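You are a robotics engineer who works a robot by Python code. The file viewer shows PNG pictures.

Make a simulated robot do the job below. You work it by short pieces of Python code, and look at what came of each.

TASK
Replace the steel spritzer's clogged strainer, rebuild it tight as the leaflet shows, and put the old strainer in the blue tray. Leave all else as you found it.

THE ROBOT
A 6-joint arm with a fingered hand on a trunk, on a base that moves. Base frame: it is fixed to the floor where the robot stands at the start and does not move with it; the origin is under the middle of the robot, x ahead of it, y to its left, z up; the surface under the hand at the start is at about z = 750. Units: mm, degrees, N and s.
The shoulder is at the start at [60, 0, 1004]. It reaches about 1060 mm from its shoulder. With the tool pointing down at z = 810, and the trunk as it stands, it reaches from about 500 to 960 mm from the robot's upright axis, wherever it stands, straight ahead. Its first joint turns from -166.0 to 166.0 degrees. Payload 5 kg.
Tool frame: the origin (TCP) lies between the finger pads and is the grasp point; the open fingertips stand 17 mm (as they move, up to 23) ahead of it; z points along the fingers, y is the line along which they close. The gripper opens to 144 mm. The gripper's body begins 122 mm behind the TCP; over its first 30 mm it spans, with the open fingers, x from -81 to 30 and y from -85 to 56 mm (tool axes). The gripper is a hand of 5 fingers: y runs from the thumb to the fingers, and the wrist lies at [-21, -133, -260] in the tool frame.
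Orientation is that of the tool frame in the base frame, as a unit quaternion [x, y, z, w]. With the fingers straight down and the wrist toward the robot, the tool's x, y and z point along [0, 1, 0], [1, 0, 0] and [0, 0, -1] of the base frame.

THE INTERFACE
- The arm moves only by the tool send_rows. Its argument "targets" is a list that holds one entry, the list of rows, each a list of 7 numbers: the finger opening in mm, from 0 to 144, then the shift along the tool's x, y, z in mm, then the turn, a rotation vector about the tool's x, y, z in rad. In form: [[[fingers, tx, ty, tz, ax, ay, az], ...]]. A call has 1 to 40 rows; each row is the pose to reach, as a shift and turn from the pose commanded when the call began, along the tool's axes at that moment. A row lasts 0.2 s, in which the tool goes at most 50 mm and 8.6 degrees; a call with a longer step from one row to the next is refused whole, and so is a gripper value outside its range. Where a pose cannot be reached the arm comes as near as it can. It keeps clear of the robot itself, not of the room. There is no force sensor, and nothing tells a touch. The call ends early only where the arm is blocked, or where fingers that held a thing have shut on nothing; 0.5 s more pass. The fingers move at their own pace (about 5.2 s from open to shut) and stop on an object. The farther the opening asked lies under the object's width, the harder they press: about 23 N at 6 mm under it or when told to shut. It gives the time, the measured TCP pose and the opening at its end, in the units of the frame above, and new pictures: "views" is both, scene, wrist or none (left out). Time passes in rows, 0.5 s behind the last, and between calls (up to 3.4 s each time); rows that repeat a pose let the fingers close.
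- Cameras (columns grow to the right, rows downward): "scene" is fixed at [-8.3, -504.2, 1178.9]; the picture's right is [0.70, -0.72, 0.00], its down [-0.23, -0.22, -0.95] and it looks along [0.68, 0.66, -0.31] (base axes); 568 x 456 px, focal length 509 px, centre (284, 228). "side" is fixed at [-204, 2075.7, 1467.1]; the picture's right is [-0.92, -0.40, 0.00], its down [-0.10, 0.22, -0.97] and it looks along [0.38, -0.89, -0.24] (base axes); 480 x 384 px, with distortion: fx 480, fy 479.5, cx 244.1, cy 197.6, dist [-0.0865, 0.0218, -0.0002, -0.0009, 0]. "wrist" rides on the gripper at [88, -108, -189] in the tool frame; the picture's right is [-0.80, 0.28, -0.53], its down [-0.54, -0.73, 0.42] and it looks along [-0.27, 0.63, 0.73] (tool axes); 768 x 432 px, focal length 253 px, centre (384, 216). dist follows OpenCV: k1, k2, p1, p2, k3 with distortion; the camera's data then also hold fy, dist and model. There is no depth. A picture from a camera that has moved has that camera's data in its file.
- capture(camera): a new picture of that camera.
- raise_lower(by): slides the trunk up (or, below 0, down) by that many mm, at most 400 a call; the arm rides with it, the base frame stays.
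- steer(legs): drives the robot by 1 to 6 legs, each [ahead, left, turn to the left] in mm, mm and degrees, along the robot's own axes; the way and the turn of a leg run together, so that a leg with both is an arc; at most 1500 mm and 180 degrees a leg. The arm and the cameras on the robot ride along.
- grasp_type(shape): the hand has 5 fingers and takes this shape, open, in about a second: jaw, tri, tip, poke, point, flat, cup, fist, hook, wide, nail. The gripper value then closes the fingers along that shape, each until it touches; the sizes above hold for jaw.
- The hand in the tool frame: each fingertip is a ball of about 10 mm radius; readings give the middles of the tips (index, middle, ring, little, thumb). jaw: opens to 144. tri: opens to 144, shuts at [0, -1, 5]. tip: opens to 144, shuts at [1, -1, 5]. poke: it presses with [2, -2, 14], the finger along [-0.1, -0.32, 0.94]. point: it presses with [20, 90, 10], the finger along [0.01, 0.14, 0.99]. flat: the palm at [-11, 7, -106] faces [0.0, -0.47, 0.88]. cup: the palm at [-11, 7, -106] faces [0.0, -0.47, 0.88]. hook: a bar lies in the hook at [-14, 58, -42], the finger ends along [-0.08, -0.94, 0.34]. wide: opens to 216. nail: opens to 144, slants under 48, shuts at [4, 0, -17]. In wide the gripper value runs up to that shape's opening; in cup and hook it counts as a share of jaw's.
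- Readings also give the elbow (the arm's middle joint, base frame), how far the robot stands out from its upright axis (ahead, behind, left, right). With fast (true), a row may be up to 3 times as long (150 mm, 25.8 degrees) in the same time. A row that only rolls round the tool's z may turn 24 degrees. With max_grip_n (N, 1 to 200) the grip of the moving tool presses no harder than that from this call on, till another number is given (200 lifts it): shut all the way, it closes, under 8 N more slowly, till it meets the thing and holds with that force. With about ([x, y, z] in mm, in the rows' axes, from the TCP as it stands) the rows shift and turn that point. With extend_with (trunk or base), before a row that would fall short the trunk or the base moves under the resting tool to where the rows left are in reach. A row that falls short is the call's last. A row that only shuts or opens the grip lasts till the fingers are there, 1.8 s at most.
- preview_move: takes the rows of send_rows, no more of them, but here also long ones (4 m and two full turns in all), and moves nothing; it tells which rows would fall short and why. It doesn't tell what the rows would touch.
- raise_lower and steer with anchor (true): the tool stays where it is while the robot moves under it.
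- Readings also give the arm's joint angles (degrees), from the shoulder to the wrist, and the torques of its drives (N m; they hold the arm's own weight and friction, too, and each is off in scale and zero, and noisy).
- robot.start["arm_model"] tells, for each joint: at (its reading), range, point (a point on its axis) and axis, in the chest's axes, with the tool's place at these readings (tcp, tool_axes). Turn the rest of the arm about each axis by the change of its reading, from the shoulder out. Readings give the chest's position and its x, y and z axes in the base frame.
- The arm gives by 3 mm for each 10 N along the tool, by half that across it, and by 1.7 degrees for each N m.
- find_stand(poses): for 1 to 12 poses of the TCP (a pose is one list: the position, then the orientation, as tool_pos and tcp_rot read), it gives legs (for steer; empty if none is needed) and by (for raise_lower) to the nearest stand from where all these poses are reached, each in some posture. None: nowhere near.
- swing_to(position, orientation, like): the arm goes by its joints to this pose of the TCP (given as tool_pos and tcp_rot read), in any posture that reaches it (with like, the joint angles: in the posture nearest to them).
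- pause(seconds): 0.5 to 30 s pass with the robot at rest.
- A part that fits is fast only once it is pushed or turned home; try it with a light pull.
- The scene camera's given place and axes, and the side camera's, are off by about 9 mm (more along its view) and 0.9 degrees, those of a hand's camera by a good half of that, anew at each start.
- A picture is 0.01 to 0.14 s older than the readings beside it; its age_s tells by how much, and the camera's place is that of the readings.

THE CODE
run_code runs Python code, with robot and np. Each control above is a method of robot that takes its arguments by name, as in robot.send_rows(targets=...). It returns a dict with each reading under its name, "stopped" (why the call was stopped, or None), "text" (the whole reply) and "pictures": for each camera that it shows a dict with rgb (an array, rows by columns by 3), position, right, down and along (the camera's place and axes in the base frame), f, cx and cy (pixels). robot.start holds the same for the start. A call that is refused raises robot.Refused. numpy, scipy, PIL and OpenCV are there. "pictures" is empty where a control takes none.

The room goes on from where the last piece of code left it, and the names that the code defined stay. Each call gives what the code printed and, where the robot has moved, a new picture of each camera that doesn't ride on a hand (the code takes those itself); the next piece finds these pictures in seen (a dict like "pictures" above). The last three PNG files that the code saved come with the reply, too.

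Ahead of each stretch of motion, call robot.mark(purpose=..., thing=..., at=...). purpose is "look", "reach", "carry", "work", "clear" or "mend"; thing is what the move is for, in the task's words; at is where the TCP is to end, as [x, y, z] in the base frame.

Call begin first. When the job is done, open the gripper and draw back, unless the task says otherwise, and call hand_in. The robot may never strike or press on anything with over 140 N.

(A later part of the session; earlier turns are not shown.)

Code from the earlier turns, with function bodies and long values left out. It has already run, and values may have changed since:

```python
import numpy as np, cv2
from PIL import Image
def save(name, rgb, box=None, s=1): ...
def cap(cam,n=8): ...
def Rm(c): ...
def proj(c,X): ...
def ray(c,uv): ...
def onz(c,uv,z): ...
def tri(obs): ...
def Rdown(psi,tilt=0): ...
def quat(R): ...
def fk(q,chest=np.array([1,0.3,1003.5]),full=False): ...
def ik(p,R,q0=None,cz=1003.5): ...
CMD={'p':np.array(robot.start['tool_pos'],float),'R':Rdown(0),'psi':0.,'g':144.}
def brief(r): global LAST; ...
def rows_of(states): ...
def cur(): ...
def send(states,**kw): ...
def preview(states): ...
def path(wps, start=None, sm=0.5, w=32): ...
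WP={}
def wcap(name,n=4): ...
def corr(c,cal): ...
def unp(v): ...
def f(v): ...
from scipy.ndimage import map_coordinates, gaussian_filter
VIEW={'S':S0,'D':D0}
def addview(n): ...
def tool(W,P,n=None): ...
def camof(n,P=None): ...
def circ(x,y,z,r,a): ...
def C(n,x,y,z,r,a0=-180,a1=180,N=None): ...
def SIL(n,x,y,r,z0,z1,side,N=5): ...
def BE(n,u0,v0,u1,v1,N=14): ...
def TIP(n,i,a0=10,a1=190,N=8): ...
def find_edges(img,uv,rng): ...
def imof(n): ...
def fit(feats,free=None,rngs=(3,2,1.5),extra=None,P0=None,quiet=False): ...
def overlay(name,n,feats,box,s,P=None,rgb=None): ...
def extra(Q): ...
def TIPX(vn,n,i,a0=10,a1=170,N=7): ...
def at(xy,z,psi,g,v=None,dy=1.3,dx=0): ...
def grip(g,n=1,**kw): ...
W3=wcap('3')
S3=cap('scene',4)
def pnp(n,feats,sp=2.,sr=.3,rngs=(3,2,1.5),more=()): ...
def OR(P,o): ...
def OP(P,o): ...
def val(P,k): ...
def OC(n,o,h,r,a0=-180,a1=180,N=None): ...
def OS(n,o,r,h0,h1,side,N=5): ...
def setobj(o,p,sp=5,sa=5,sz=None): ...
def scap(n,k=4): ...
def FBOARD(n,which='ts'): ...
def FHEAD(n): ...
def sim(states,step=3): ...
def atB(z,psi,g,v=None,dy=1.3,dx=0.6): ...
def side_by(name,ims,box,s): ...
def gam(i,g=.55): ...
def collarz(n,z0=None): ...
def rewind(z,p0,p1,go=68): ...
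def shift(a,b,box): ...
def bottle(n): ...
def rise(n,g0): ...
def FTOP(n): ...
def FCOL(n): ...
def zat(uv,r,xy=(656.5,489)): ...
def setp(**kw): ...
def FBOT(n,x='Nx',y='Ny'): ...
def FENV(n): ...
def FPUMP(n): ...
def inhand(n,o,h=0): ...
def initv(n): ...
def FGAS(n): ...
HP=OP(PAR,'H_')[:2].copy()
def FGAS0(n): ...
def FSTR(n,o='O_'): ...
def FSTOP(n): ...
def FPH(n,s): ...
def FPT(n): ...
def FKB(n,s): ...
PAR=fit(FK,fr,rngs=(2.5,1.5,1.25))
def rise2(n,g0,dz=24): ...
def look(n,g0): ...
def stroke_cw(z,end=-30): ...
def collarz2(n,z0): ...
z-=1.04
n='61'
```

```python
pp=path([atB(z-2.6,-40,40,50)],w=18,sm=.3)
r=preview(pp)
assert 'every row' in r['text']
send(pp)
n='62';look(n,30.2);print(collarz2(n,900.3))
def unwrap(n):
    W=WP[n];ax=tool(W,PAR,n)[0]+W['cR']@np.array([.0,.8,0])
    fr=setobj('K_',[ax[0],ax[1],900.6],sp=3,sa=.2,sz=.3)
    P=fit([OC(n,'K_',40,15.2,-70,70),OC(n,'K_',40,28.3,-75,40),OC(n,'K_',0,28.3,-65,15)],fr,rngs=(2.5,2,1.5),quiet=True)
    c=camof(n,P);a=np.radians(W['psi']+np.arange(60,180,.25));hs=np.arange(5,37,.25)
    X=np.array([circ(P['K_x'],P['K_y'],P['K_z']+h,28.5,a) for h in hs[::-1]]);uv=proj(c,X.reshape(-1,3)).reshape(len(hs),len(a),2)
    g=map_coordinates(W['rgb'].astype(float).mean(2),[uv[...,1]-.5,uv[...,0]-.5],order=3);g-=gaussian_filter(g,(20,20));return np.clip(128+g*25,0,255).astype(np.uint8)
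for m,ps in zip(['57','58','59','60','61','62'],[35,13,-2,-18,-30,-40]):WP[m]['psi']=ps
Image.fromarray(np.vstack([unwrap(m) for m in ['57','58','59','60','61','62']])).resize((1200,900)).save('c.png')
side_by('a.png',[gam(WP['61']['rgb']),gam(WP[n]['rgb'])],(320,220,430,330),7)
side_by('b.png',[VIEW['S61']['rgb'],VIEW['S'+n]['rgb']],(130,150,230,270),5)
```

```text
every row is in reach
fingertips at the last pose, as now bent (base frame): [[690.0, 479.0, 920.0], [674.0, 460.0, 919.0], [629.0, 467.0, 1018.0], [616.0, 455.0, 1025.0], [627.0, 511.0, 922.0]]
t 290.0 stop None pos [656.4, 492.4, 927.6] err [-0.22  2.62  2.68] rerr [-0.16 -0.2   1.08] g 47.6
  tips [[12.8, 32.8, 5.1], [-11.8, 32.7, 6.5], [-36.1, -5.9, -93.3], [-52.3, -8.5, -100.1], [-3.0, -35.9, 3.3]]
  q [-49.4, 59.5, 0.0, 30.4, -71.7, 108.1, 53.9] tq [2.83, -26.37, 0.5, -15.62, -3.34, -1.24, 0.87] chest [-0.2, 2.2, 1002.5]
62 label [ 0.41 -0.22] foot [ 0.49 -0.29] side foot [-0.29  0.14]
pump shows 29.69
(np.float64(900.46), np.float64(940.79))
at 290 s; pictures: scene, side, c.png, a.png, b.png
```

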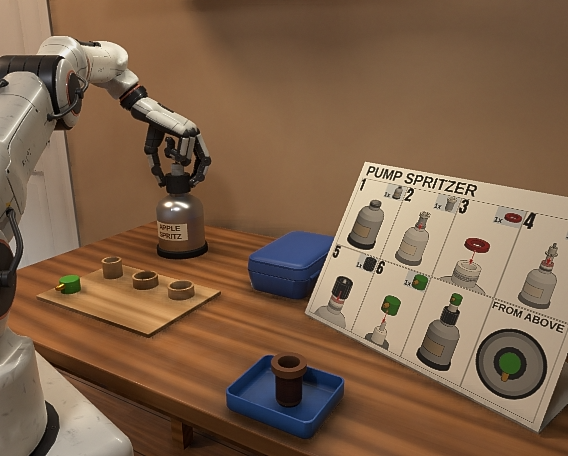

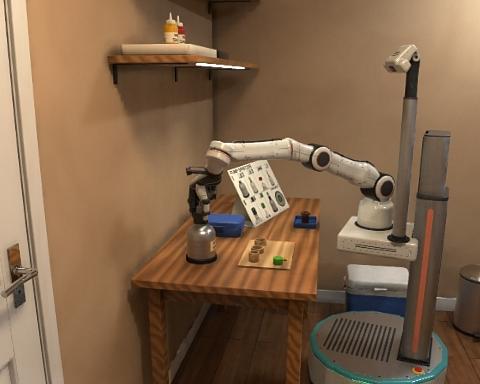

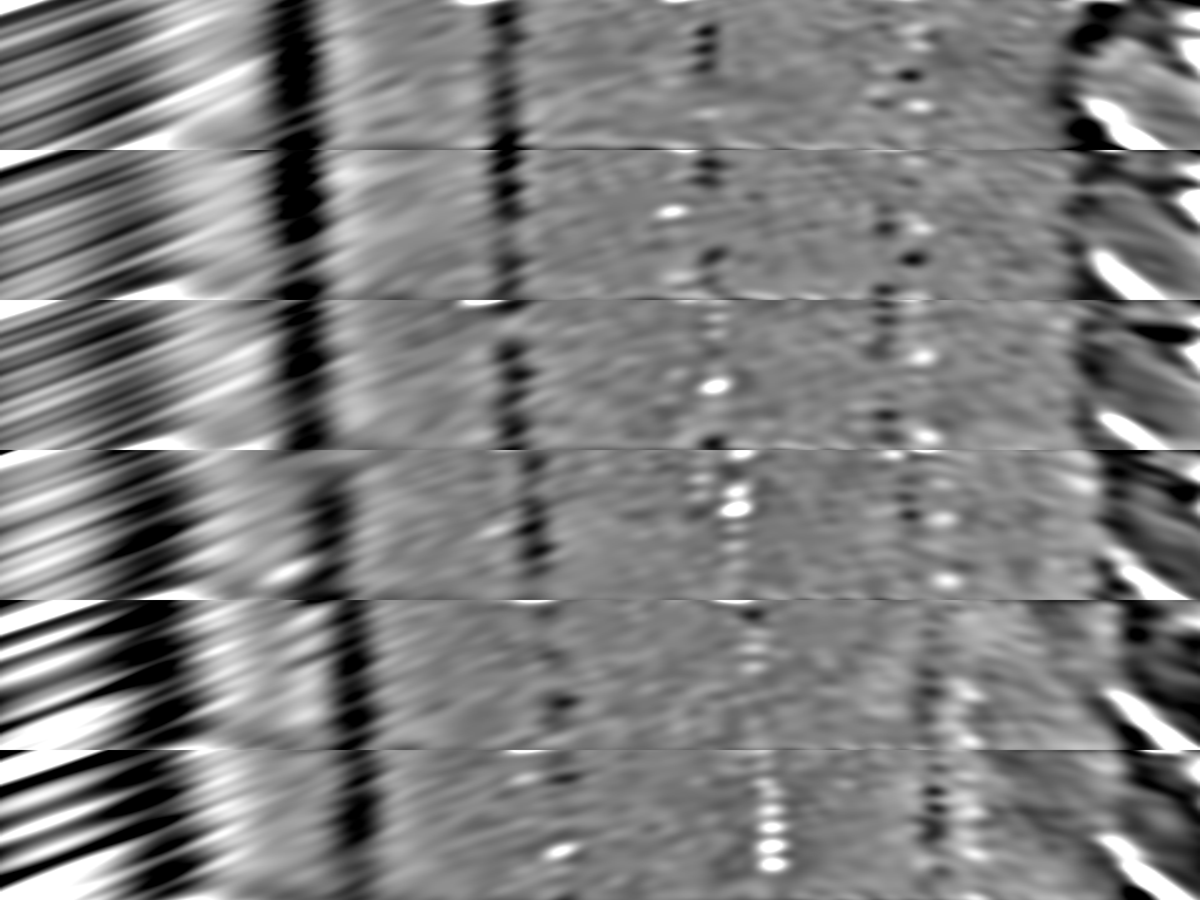

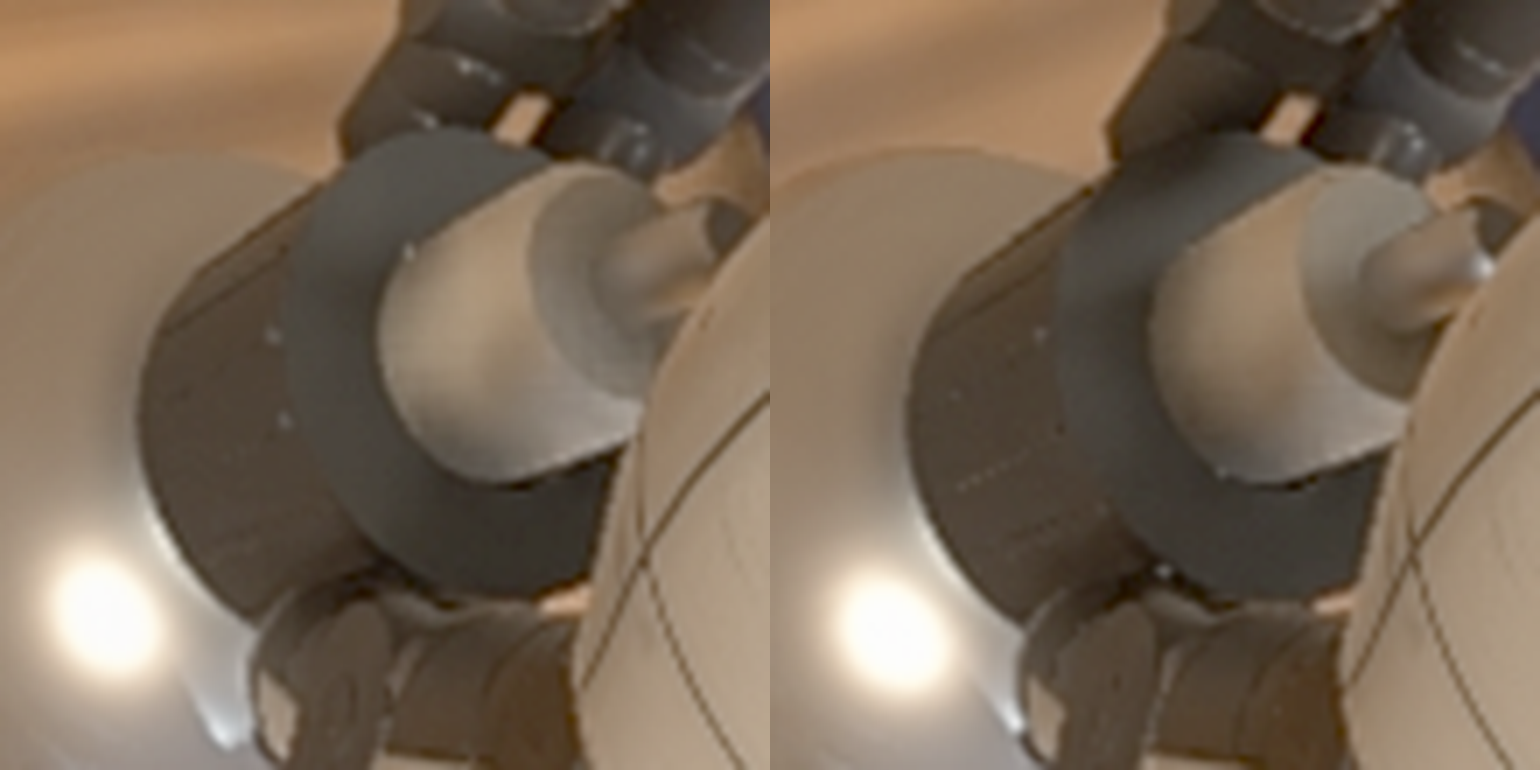

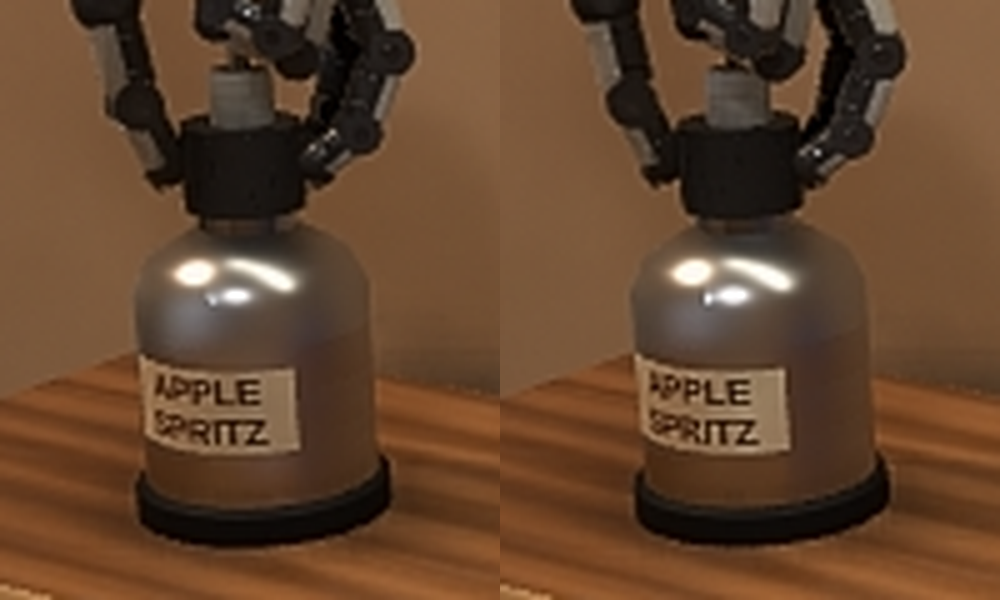

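```python
robot.mark(purpose='clear',thing="spritzer's black collar",at=[657,490,1018])
B=np.array([656.8,490.2])
a=atB(926.3,-39,40);b=list(a);b[4]=70
send([a,b]+list(path([atB(955,-30,72,90),atB(1018,-5,72,120)],start=b,sm=.4,w=40)))
n='63';wcap(n);scap(n);initv(n);bottle(n)
def cylang(n,uv,r,xy):
    c=camof(n);d=ray(c,uv);o=c['position'][:2]-xy;A=d[:2]@d[:2];Bq=2*o@d[:2];Cq=o@o-r*r;t=(-Bq-np.sqrt(max(Bq*Bq-4*A*Cq,0)))/2/A;X=c['position']+t*d
    return round(np.degrees(np.arctan2(X[1]-xy[1],X[0]-xy[0]))%360,1),round(X[2],1)
b0=np.array([654.7,491.2])
print('label right',cylang('S',(130+400/7,140+588/7),55,b0),cylang('1',(250+404/7,110+746/7),55,b0),'left',cylang('1',(250+190/7,110+510/7),55,b0),cylang('D',(170+287/7,150+680/7),55,b0))
X,e=tri([(camof('6'),(270+302/5,200+397/5)),(camof('20'),(200+430/3,100+209/3)),(camof('S'),(30+163/6,140+888/6))]);print(X,e,np.degrees(np.arctan2(X[1]-HP[1],X[0]-HP[0]))%360)
save('w.png',WP[n]['rgb'],(150,150,550,432),3)
```

```text
t 293.2 stop None pos [655.7, 493.0, 1020.0] err [-0.53  2.28  1.2 ] rerr [-0.4   0.1   0.22] g 70.9
  tips [[12.1, 45.2, 4.9], [-11.5, 46.2, 6.8], [-35.2, -9.9, -78.7], [-50.7, -11.3, -87.6], [-1.2, -47.2, 3.7]]
  q [-46.3, 39.3, 0.0, 52.0, -53.1, 79.0, 35.4] tq [1.65, -25.3, -0.12, -18.44, -2.59, -1.57, 0.22] chest [0.3, 2.2, 1002.4]
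63 label [-0.13 -0.3 ] foot [ 0.46 -0.32] side foot [-0.36  0.06]
label right (np.float64(252.9), np.float64(833.0)) (np.float64(251.3), np.float64(834.2)) left (np.float64(152.3), np.float64(823.3)) (np.float64(158.9), np.float64(812.3))
[322.34 427.34 776.28] [-0.15  0.03  0.17 -0.11  0.11  0.11] 203.73175440204596
at 293 s; pictures: scene, side, w.png
```

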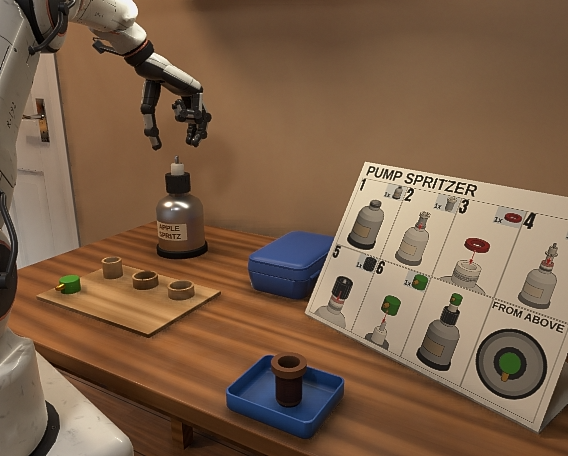

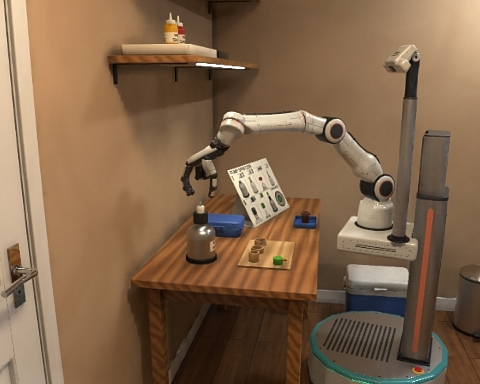

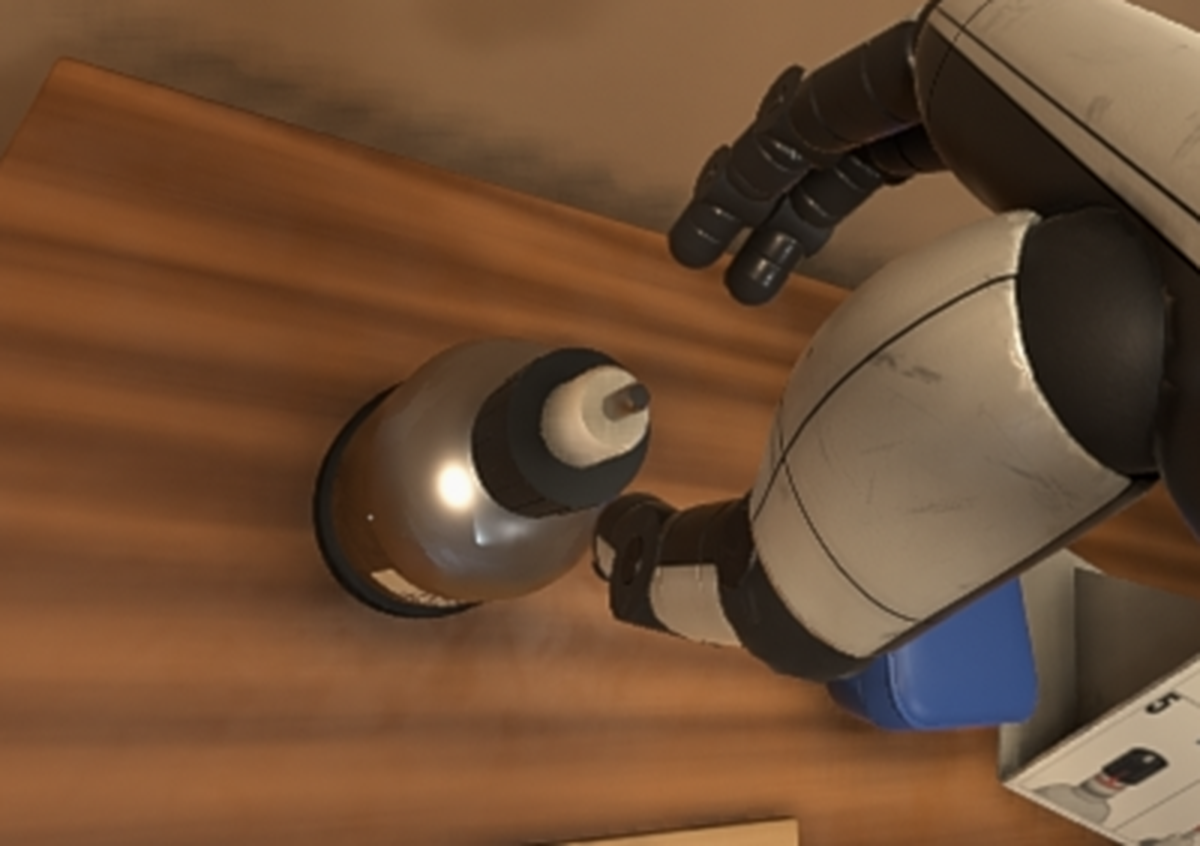

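```python
robot.mark(purpose='reach',thing="spritzer's green head",at=[354,440,775.5])
q=np.array([354.6,439.4])
pp=path([(590,482,1020,22,66,150),(440,452,945,66,58,220),(*q,860,80,54,200),(*q,815,80,54,130),(*q,775.5,80,52,60)],w=40)
sim(pp,6)
send(pp)
n='64';wcap(n);scap(n);initv(n)
pnp(n,[BE(n,-1,-.95,-1,.95,24),BE(n,-.95,1,-.55,1,8),C(n,'sx','sy','sz','sri')],sp=1.5,rngs=(2,1.5,1.25))
fr=setobj('H_',[*HP,757.1],sa=.05,sz=.3)
F=[OC(n,'H_',24.5,18.7,90,290),OS(n,'H_',18.8,3,22,-1),OC(n,'H_',0,18.7,10,60),OC('S63','H_',0,18.7,-50,80),OS('S63','H_',18.7,3,22,1),OC('S63','H_',25.5,18.7,110,250)]
PAR=fit(F,fr,rngs=(2,1.5,1.25));X,rl=inhand(n,'H_',0)
overlay('a.png',n,F,(290,210,430,340),6)
```

```text
0 [ 652.  490. 1019.   -3.   72.] [-46.  38.   0.  54. -52.  77.  35.] 0.0 2.3
6 [530. 470. 990.  39.  63.] [-44.  15.   0.  93. -16.  42.  -3.] 0.0 10.5
12 [373. 442. 875.  77.  55.] [-45.   7.   0. 120.  35.  32. -74.] 0.0 9.3
18 [355. 439. 778.  80.  52.] [ -46.   16.    0.  125.   65.   24. -104.] 0.0 2.5
19 [355. 439. 776.  80.  52.] [ -46.   16.    0.  125.   66.   24. -105.] 0.0 0.9
rows 20 max joint step 14.192690711792642
t 297.6 stop None pos [354.6, 437.9, 776.0] err [-0.  -1.5  0.5] rerr [-0.23  0.02 -0.1 ] g 52.9
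  tips [[12.4, 36.1, 4.8], [-11.7, 37.3, 5.2], [-35.2, -9.9, -77.8], [-52.4, -10.8, -88.1], [0.2, -37.0, 4.0]]
  q [-46.1, 15.7, 0.0, 125.7, 65.9, 23.9, -105.0] tq [0.19, -14.99, 1.21, -12.01, 0.48, 0.29, 0.07] chest [1.0, 2.1, 1003.5]
n 40 med 0.21 
 view 64 [-2.01 -2.55  3.13  0.11  0.27 -0.21] tool [352.36 436.34 778.42]
n 65 med 0.26 H_x=354.87(0.19), H_y=439.52(0.18), H_z=757.46(0.23), H_a=-0.00(0.05), H_b=-0.00(0.05)
H_ 0 world [354.87 439.52 757.46] rel [  2.51   3.18 -20.96] tool [-2.02  3.55 20.95]
at 298 s; pictures: scene, side, a.png
```

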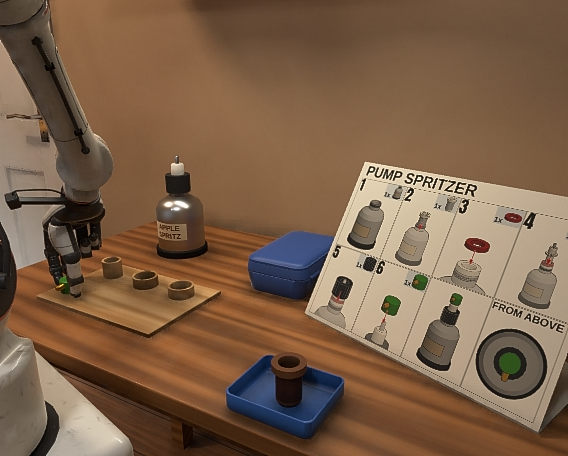

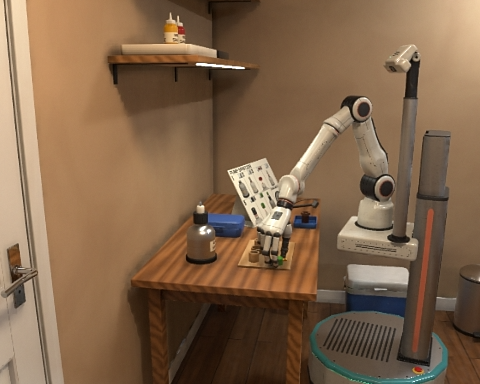

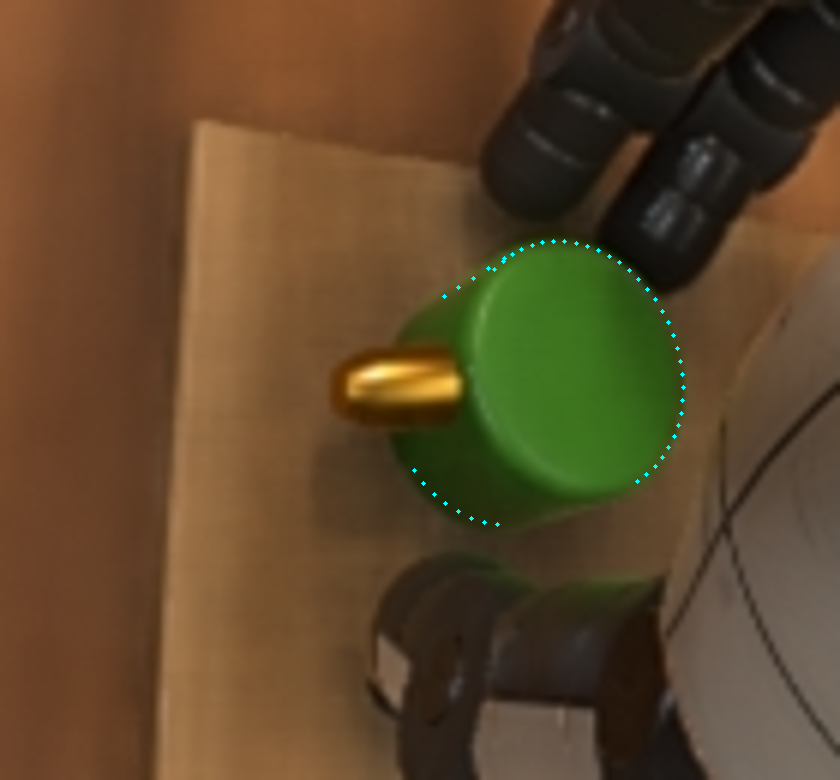

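```python
robot.mark(purpose='carry',thing="spritzer's green head",at=[657,490,988])
p=CMD['p']+[2.4,1.3,-.8]
pp=[(*p,80,48),(*p,80,22),(*p,80,22)]
q=np.array([657.0,489.4])
pp+=list(path([(*(p+[0,0,5]),80,22,25),(p[0],p[1],840,80,22,140),(440,452,950,80,22,230),(600,482,1026,79,22,220),(*q,1026,79,22,130),(*q,1012,79,22,40)],start=pp[-1]))
send(pp,max_grip_n=13)
n='65';wcap(n,8);scap(n,8);initv(n)
more=setp(Nx=(656.3,3),Ny=(491.3,3))
F65=[BE(n,1,-.95,1,.95,30),BE(n,-.3,1,.95,1),C(n,'tx','ty','tz','tri'),C(n,'sx','sy','sz','sri')]+FBOT(n)+[C(n,'Nx','Ny','cz0','cr',-65,65),C(n,'Nx','Ny','cz1','pr',-65,55)]+[SIL('S'+n,'Nx','Ny','cr',905,936,sd,8) for sd in(1,-1)]+[SIL('D'+n,'Nx','Ny','cr',905,936,sd,6) for sd in(1,-1)]+[TIPX('S'+n,n,0,90,170,4)]
pnp(n,F65,more=more,rngs=(2,1.5,1.25))
fr=setobj('H_',tool(WP[n],PAR,n)[0]+[-1,1.3,-19],sa=3,sz=3)
def FHH(n): return [OC(n,'H_',24.3,18.8,100,290),OS(n,'H_',18.8,3,22,-1),OC(n,'H_',0,18.8,5,35),OC(n,'H_',0,18.8,-85,-50),OC('S'+n,'H_',0,18.8,-70,10),OC('S'+n,'H_',26,18.8,180,250),OS('S'+n,'H_',18.8,2,10,-1,3)]
PAR=fit(FHH(n),fr,rngs=(2.5,1.5,1.25));X,rl=inhand(n,'H_',0)
overlay('a.png',n,FHH(n)+F65,(300,220,430,340),8)
overlay('b.png','S'+n,FHH(n)+F65,(150,125,205,200),13)
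```

```text
t 302.1 stop None pos [656.3, 491.1, 1012.1] err [-0.7  1.7  0.1] rerr [0.13 0.1  0.33] g 35.8
  tips [[12.2, 28.4, 5.4], [-12.2, 26.2, 4.0], [-34.9, -6.8, -93.3], [-52.2, -7.7, -99.9], [0.3, -22.9, 2.9]]
  q [-30.9, 45.4, 0.0, 43.1, 6.5, 80.0, -76.7] tq [0.68, -27.28, 1.0, -18.99, 2.29, -0.47, 0.15] chest [1.2, 0.7, 1003.8]
n 210 med 0.1 Nx=656.65(0.13), Ny=491.79(0.18)
 view 65 [-0.69  1.79 -0.9   0.24  0.13  0.18] tool [ 656.07  490.68 1010.89]
n 56 med 0.19 H_x=654.12(0.25), H_y=493.91(0.30), H_z=994.59(0.35), H_a=-1.00(0.91), H_b=-1.57(0.82)
H_ 0 world [654.12 493.91 994.59] rel [ -1.96   3.24 -16.3 ] tool [ 2.48  2.75 16.32]
at 302 s; pictures: scene, side, a.png, b.png
```

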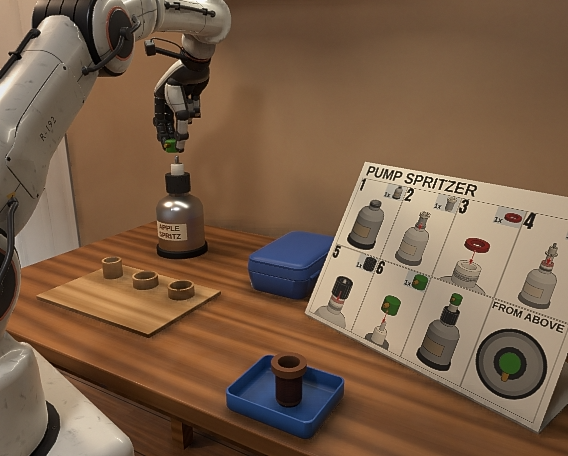

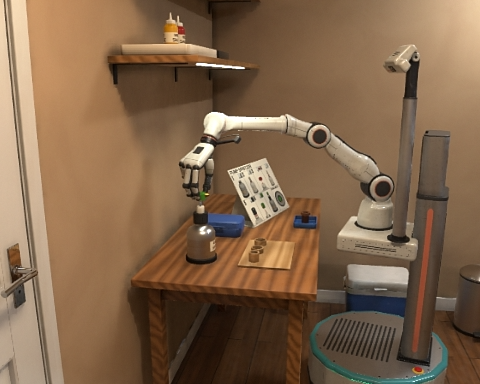

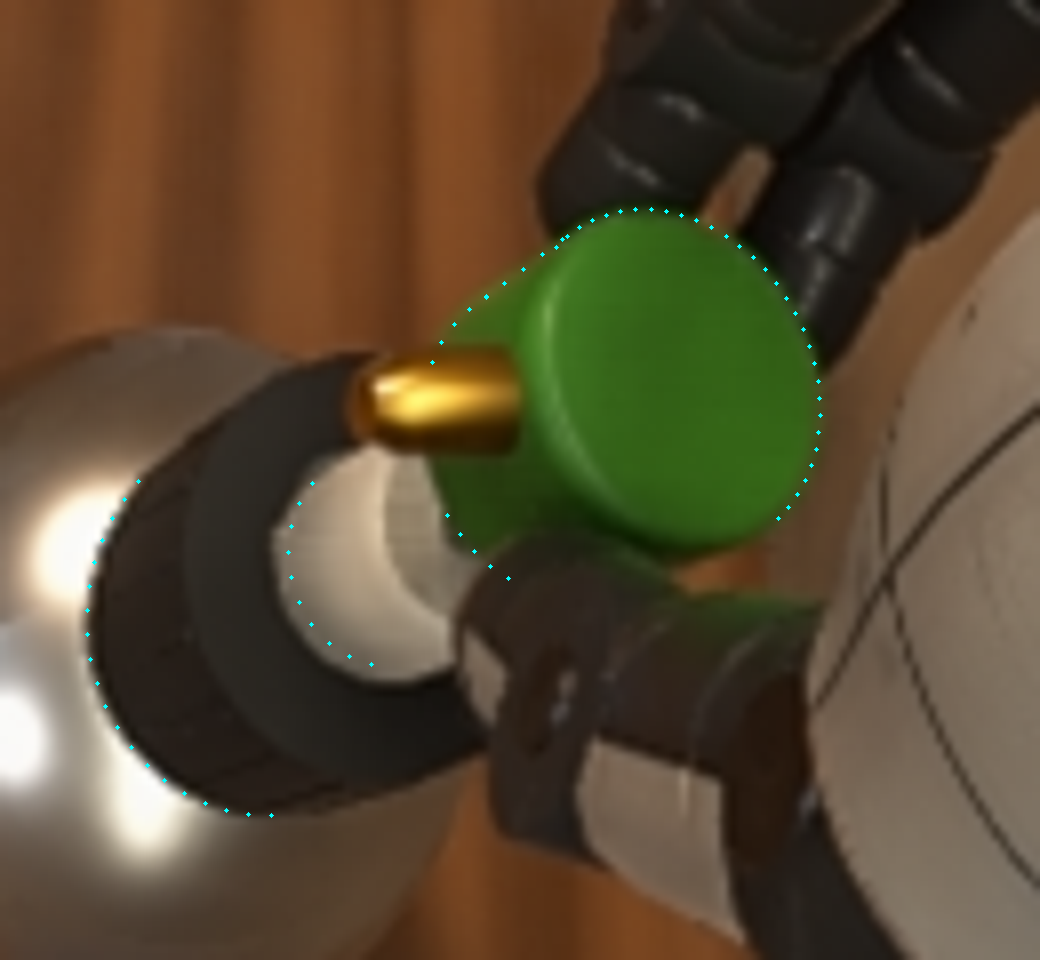

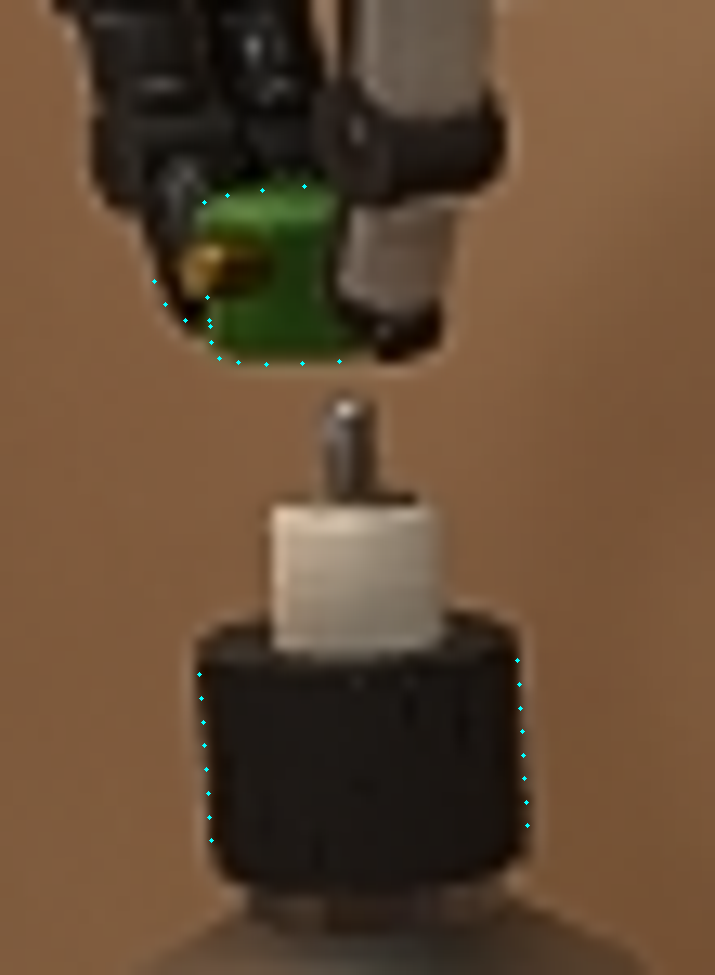

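```python
HX=X.copy()
S3['kind']='S';VIEW['S3']=S3
fr=setobj('H_',[654.7,491.2,970],sa=3,sz=3);P=fit(FHH('3'),fr,rngs=(2.5,1.5,1.25));print('true',PAR['bx'],PAR['by'])
fr=setobj('H_',[654.7,491.2,970],sa=.1,sz=3);P=fit(FHH('3'),fr,rngs=(2.5,1.5,1.25))
fr=setobj('H_',HX,sa=.1,sz=3);P=fit(FHH('65'),fr,rngs=(2.5,1.5,1.25))
n='63';pnp(n,[C(n,'Nx','Ny','fz0','fr',-75,75),C(n,'Nx','Ny','cz0','cr',-65,65),C(n,'Nx','Ny','cz1','cr',-150,-90),BE(n,1,-.9,1,.9,30)],rngs=(2.5,1.5,1.25))
fr=setobj('T_',[656.6,491.8,966.7],sa=.3,sz=.4)
FT2=[OC('63','T_',0,14.4,-160,160),OS('63','T_',4,5,17,1,4),OS('63','T_',4,5,17,-1,4),OC('65','T_',0,13,-70,50),OS('S65','T_',4.2,6,16,1),OS('S65','T_',4.2,6,16,-1),OS('S65','T_',15,-20,-3,1),OS('S65','T_',15,-20,-3,-1),OS('D64','T_',15,-20,-3,1),OS('D64','T_',15,-20,-3,-1)]
PAR=fit(FT2,fr,rngs=(2,1.5,1.25))
overlay('a.png','63',FT2,(310,250,390,330),10);overlay('b.png','65',FT2,(310,250,390,330),10)
```

```text
n 57 med 0.21 H_x=654.38(0.26), H_y=491.27(0.32), H_z=970.39(0.36), H_a=0.93(1.10), H_b=-0.78(0.99)
true 654.6980172950102 491.1395578122801
n 58 med 0.19 H_x=654.22(0.20), H_y=491.08(0.20), H_z=970.41(0.33), H_a=0.00(0.10), H_b=-0.00(0.10)
n 56 med 0.23 H_x=653.73(0.22), H_y=494.25(0.22), H_z=994.47(0.33), H_a=-0.02(0.10), H_b=-0.02(0.10)
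n 72 med 0.07 
 view 63 [ 1.13  0.63 -1.13 -0.26  0.15  0.08] tool [ 657.13  490.85 1017.46]
n 76 med 0.35 T_x=656.49(0.14), T_y=492.04(0.14), T_z=966.11(0.27), T_a=0.03(0.29), T_b=0.05(0.28)
at 302 s; pictures: a.png, b.png
```

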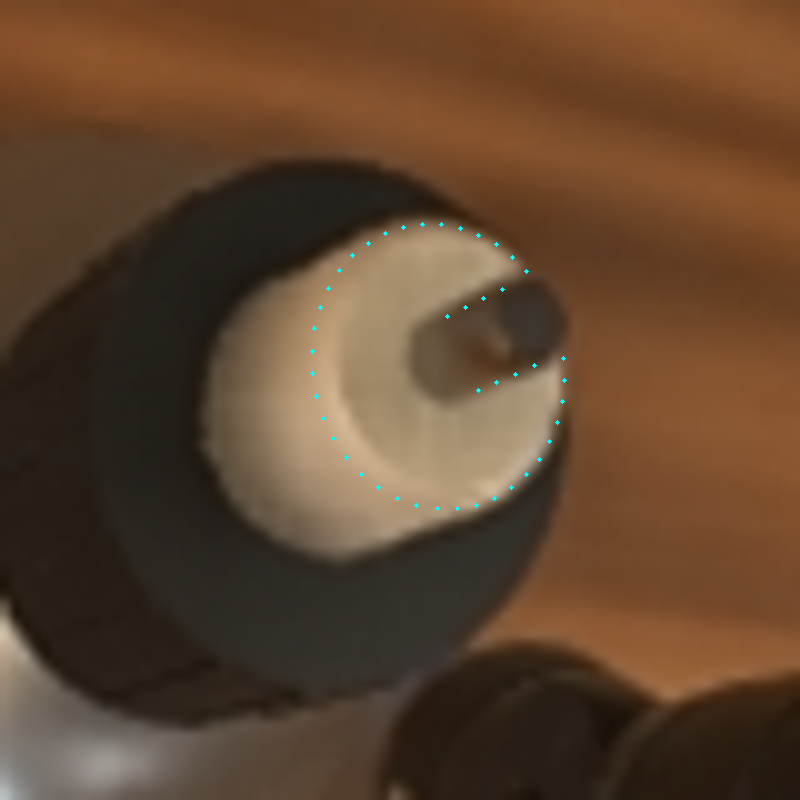

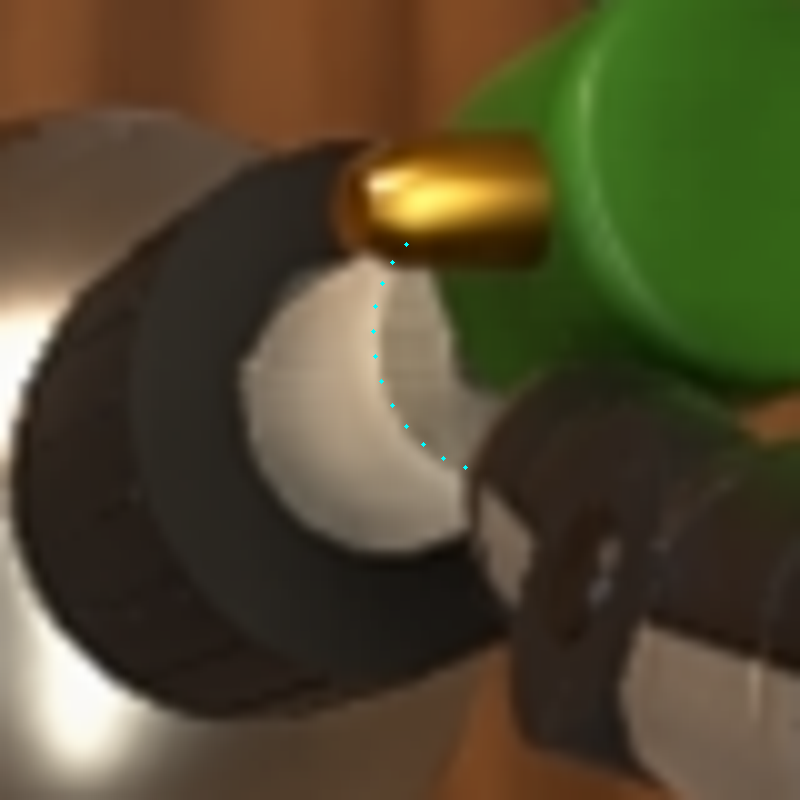

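```python
p=CMD['p']+[2.2,-2.6,-6.5]
send(path([(*p,79,22,14)],sm=.3))
def headlook(n,dz=16.3,ty=(-2,3)):
    wcap(n,6);scap(n,6);initv(n)
    pnp(n,FENV(n)+[C(n,'tx','ty','tz','tri'),C(n,'Nx','Ny','cz0','cr',-65,65)],rngs=(2,1.5,1.25))
    fr=setobj('H_',tool(WP[n],PAR,n)[0]+[ty[0],ty[1],-dz],sa=2,sz=3)
    PAR.update(fit(FHH(n),fr,rngs=(2.5,1.5,1.25)));bottle(n);return inhand(n,'H_',0)
n='66';X,rl=headlook(n)
overlay('b.png','S'+n,FHH(n),(150,125,205,200),10)
```

```text
t 303.2 stop None pos [658.2, 487.9, 1007.4] err [-1.   1.1  1.9] rerr [0.13 0.1  0.33] g 35.8
  tips [[12.2, 28.4, 5.4], [-12.2, 26.2, 4.0], [-34.9, -6.8, -93.3], [-52.2, -7.7, -99.9], [0.3, -22.9, 2.9]]
  q [-30.6, 45.4, 0.0, 43.9, 7.0, 79.4, -77.2] tq [0.81, -26.67, 0.31, -19.33, 2.17, -0.26, 0.17] chest [1.3, 0.7, 1003.8]
n 135 med 0.1 
 view 66 [-0.45  1.49  0.58  0.2   0.01  0.17] tool [ 658.52  487.78 1005.87]
n 56 med 0.18 H_x=656.12(0.22), H_y=491.18(0.25), H_z=989.63(0.32), H_a=-0.51(0.87), H_b=-0.46(0.79)
66 label [-0.26 -0.34] foot [ 0.7  -0.35] side foot [-0.58 -0.07]
H_ 0 world [656.12 491.18 989.63] rel [ -2.4    3.4  -16.24] tool [ 2.98  2.84 16.25]
at 303 s; pictures: scene, side, b.png
```

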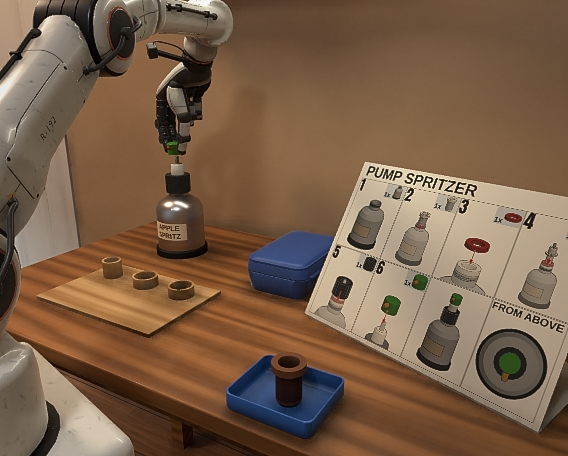

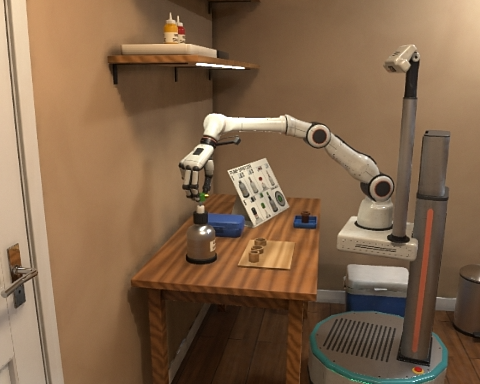

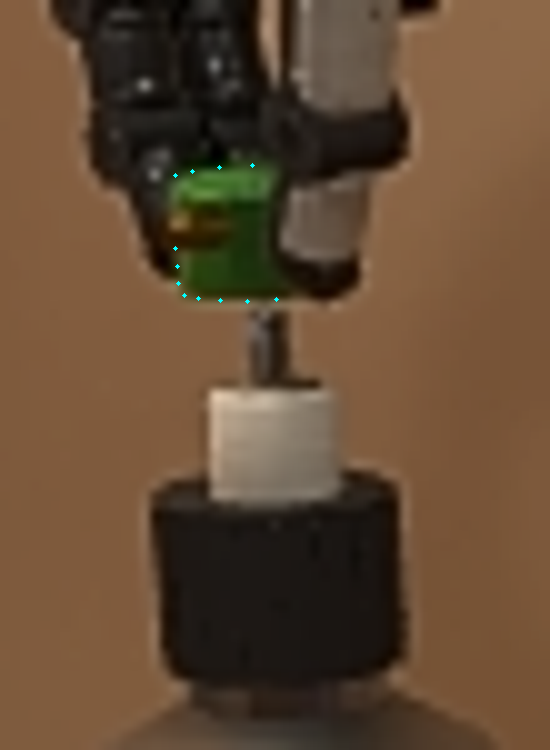

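```python
robot.mark(purpose='work',thing="spritzer's green head",at=[659,488,986])
p=CMD['p']+[.2,.5,-2]
send(path([(*p,79,22,12),(p[0],p[1],p[2]-10,79,22,14)],sm=.3))
n='67';X,rl=headlook(n)
overlay('b.png','S'+n,FHH(n),(150,125,205,200),10)
```

```text
t 304.9 stop None pos [659.3, 487.7, 996.8] err [-0.1  0.4  3.3] rerr [0.24 0.09 0.33] g 36.1
  tips [[12.2, 28.4, 5.4], [-12.5, 24.9, 4.4], [-34.9, -6.8, -93.3], [-52.2, -7.7, -99.9], [3.1, -23.2, 3.1]]
  q [-30.5, 45.1, 0.0, 45.8, 8.2, 77.5, -77.5] tq [1.28, -25.85, 0.68, -16.53, 1.55, -0.03, 0.17] chest [1.2, 0.7, 1003.9]
n 137 med 0.11 
 view 67 [0.17 0.39 2.04 0.3  0.01 0.19] tool [659.33 487.18 995.33]
n 54 med 0.19 H_x=657.05(0.26), H_y=490.69(0.30), H_z=979.26(0.34), H_a=-1.06(0.91), H_b=-2.45(0.81)
67 label [-0.23 -0.35] foot [ 0.71 -0.36] side foot [-0.6  -0.05]
H_ 0 world [657.05 490.69 979.26] rel [ -2.28   3.51 -16.07] tool [ 2.88  2.94 16.09]
at 305 s; pictures: scene, side, b.png
```

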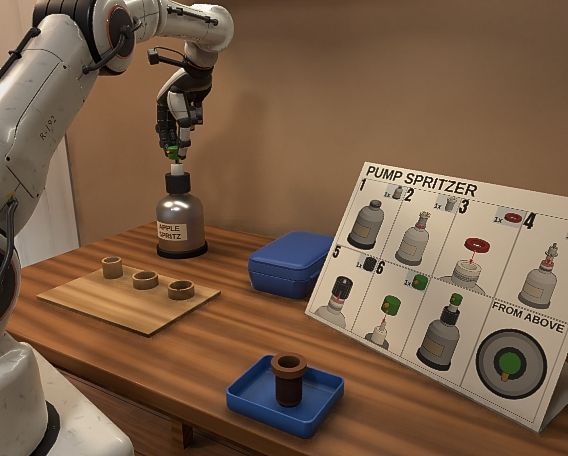

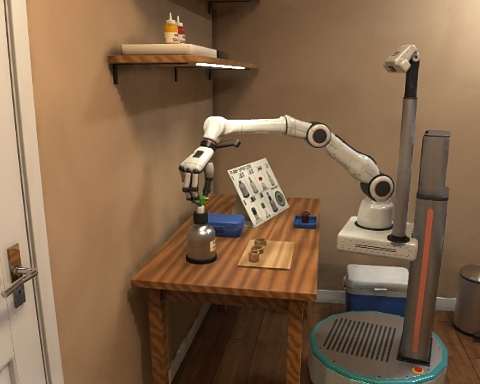

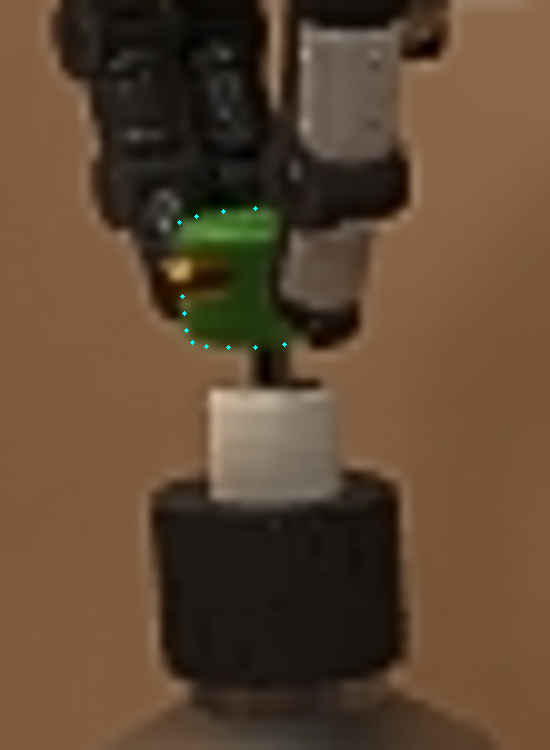

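```python
p=CMD['p']+[-.4,.6,-12]
send(path([(*p,79,22,12)],sm=.3),max_grip_n=200)
n='68';X,rl=headlook(n,15.8)
side_by('b.png',[S3['rgb'],VIEW['S'+n]['rgb']],(150,125,205,200),10)
side_by('a.png',[W3['rgb'],WP[n]['rgb']],(300,210,430,340),5)
```

```text
t 306.5 stop None pos [659.3, 486.4, 985.1] err [ 0.3 -1.5  3.6] rerr [0.24 0.09 0.33] g 33.5
  tips [[12.2, 28.4, 5.4], [-13.8, 24.9, 4.3], [-34.9, -6.8, -93.3], [-52.2, -7.7, -99.9], [2.0, -22.6, 2.2]]
  q [-30.5, 45.1, 0.0, 47.4, 9.1, 75.9, -77.8] tq [1.55, -22.22, 0.86, -14.88, 0.93, 0.01, 0.02] chest [0.9, 0.3, 1003.8]
n 139 med 0.1 
 view 68 [0.62 0.18 3.98 0.31 0.05 0.2 ] tool [659.38 487.57 985.27]
n 56 med 0.2 H_x=657.34(0.25), H_y=491.51(0.30), H_z=969.34(0.34), H_a=0.60(0.90), H_b=-1.79(0.82)
68 label [-0.22 -0.34] foot [ 0.72 -0.35] side foot [-0.56 -0.03]
H_ 0 world [657.34 491.51 969.34] rel [ -2.04   3.94 -15.93] tool [ 2.72  3.41 15.96]
at 307 s; pictures: scene, side, b.png, a.png
```

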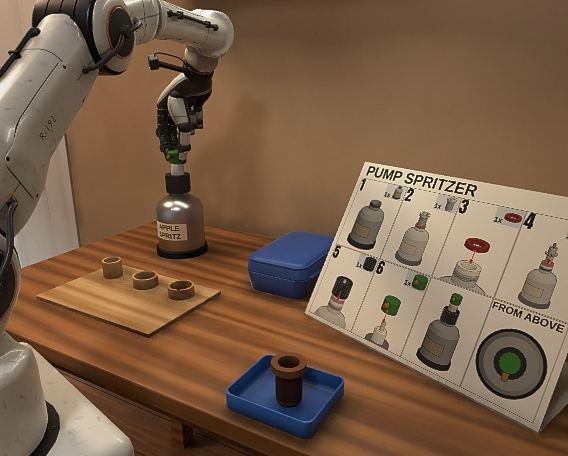

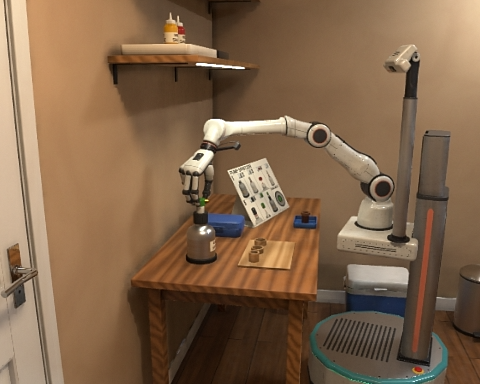

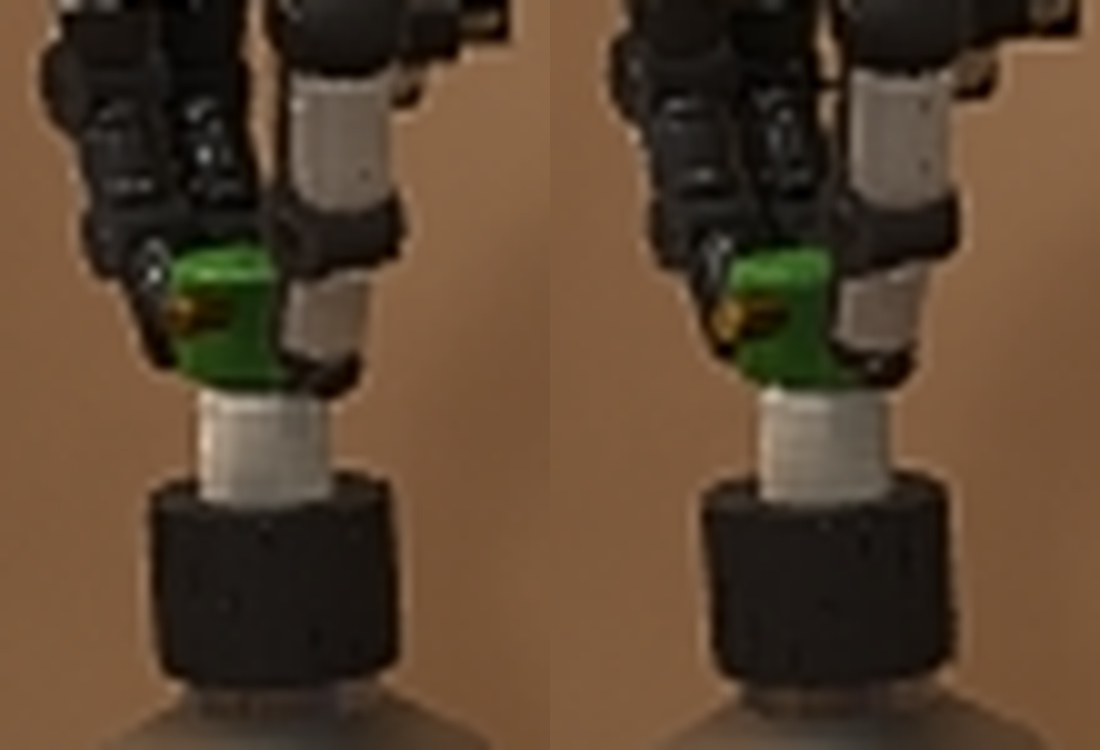

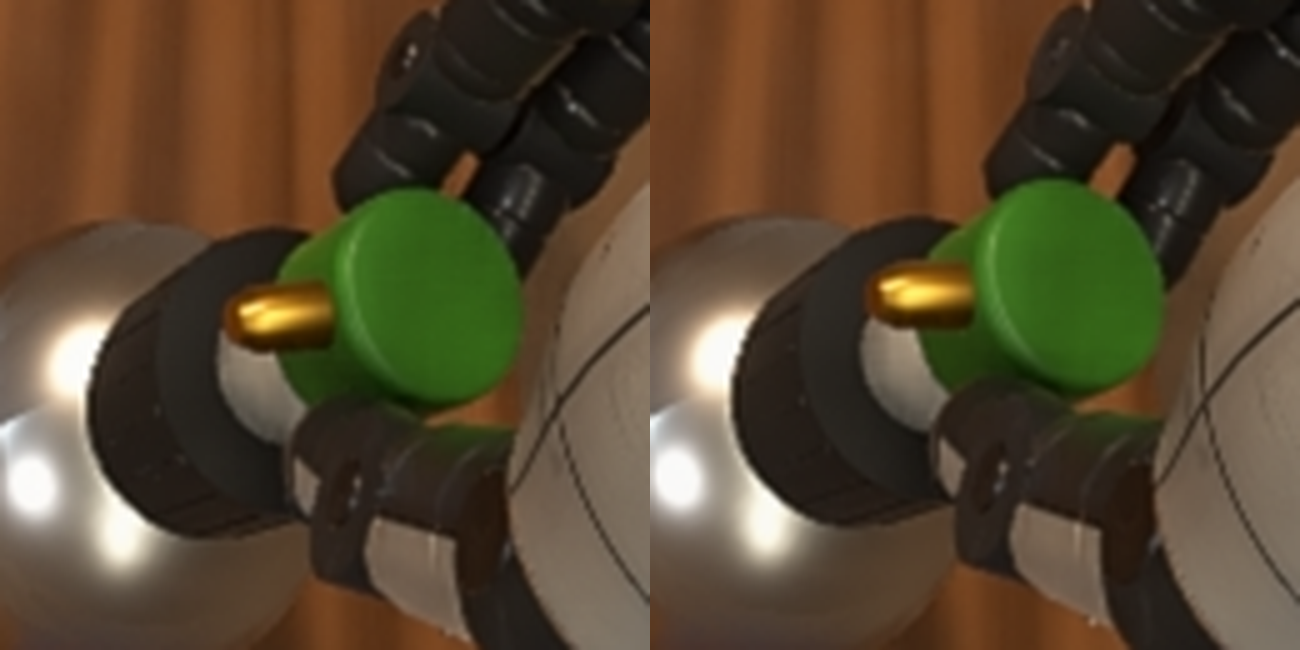

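```python
p=CMD['p']+[-.3,.2,-2.2]
send(path([(*p,79,22,8)],sm=.2))
n='69';X,rl=headlook(n,15.8)
send(path([(p[0],p[1],987.3,79,22,12)],sm=.3))
n='70';X,rl=headlook(n,15.8)
for m in ('68','69','70'):
    print(m,'head',shift(WP['68']['rgb'],WP[m]['rgb'],(342,258,372,280)),'collar',shift(WP['68']['rgb'],WP[m]['rgb'],(312,275,352,320)))
side_by('b.png',[VIEW['S69']['rgb'],VIEW['S'+n]['rgb']],(150,125,205,200),10)
```

```text
t 307.3 stop None pos [659.1, 486.3, 985.8] err [ 0.4 -1.8  6.5] rerr [ 0.33 -0.15  0.22] g 33.6
  tips [[12.5, 27.0, 5.1], [-13.8, 24.9, 4.3], [-34.9, -6.8, -93.3], [-52.2, -7.7, -99.9], [1.3, -23.5, 2.7]]
  q [-30.5, 44.8, 0.0, 48.0, 9.4, 75.3, -77.8] tq [-0.43, -20.52, -0.2, -12.76, 0.8, 0.07, 0.04] chest [0.7, 0.2, 1003.9]
n 138 med 0.08 
 view 69 [ 0.7   0.03  5.42  0.39 -0.08  0.14] tool [659.17 487.62 984.51]
n 57 med 0.2 H_x=657.24(0.26), H_y=491.49(0.29), H_z=969.03(0.37), H_a=0.69(0.95), H_b=-1.81(0.90)
69 label [-0.23 -0.34] foot [ 0.72 -0.35] side foot [-0.55 -0.01]
H_ 0 world [657.24 491.49 969.03] rel [ -1.93   3.87 -15.48] tool [ 2.63  3.33 15.51]
t 308.4 stop None pos [658.0, 488.1, 987.3] err [-0.7  0.   0. ] rerr [0.02 0.23 0.22] g 33.3
  tips [[12.5, 27.0, 5.1], [-13.8, 24.9, 4.3], [-34.9, -6.8, -93.3], [-52.2, -7.7, -99.9], [1.3, -23.5, 2.7]]
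  q [-30.6, 45.1, 0.0, 47.1, 8.7, 76.2, -77.5] tq [-1.22, -27.51, 0.47, -20.45, 3.24, -0.16, 0.28] chest [1.3, 0.5, 1003.7]
n 137 med 0.1 
 view 70 [ 0.49  0.14 -1.48  0.13  0.1   0.13] tool [658.96 487.73 985.61]
n 57 med 0.16 H_x=657.14(0.24), H_y=491.53(0.28), H_z=969.10(0.35), H_a=0.36(0.91), H_b=-1.51(0.82)
70 label [-0.31 -0.33] foot [ 0.7  -0.37] side foot [-0.55 -0.01]
H_ 0 world [657.14 491.53 969.1 ] rel [ -1.82   3.79 -16.51] tool [ 2.47  3.35 16.52]
68 head [0.05 0.01] collar [0.03 0.05]
69 head [0.43 0.11] collar [0.19 0.07]
70 head [0.07 0.86] collar [0.33 0.18]
at 308 s; pictures: scene, side, b.png
```

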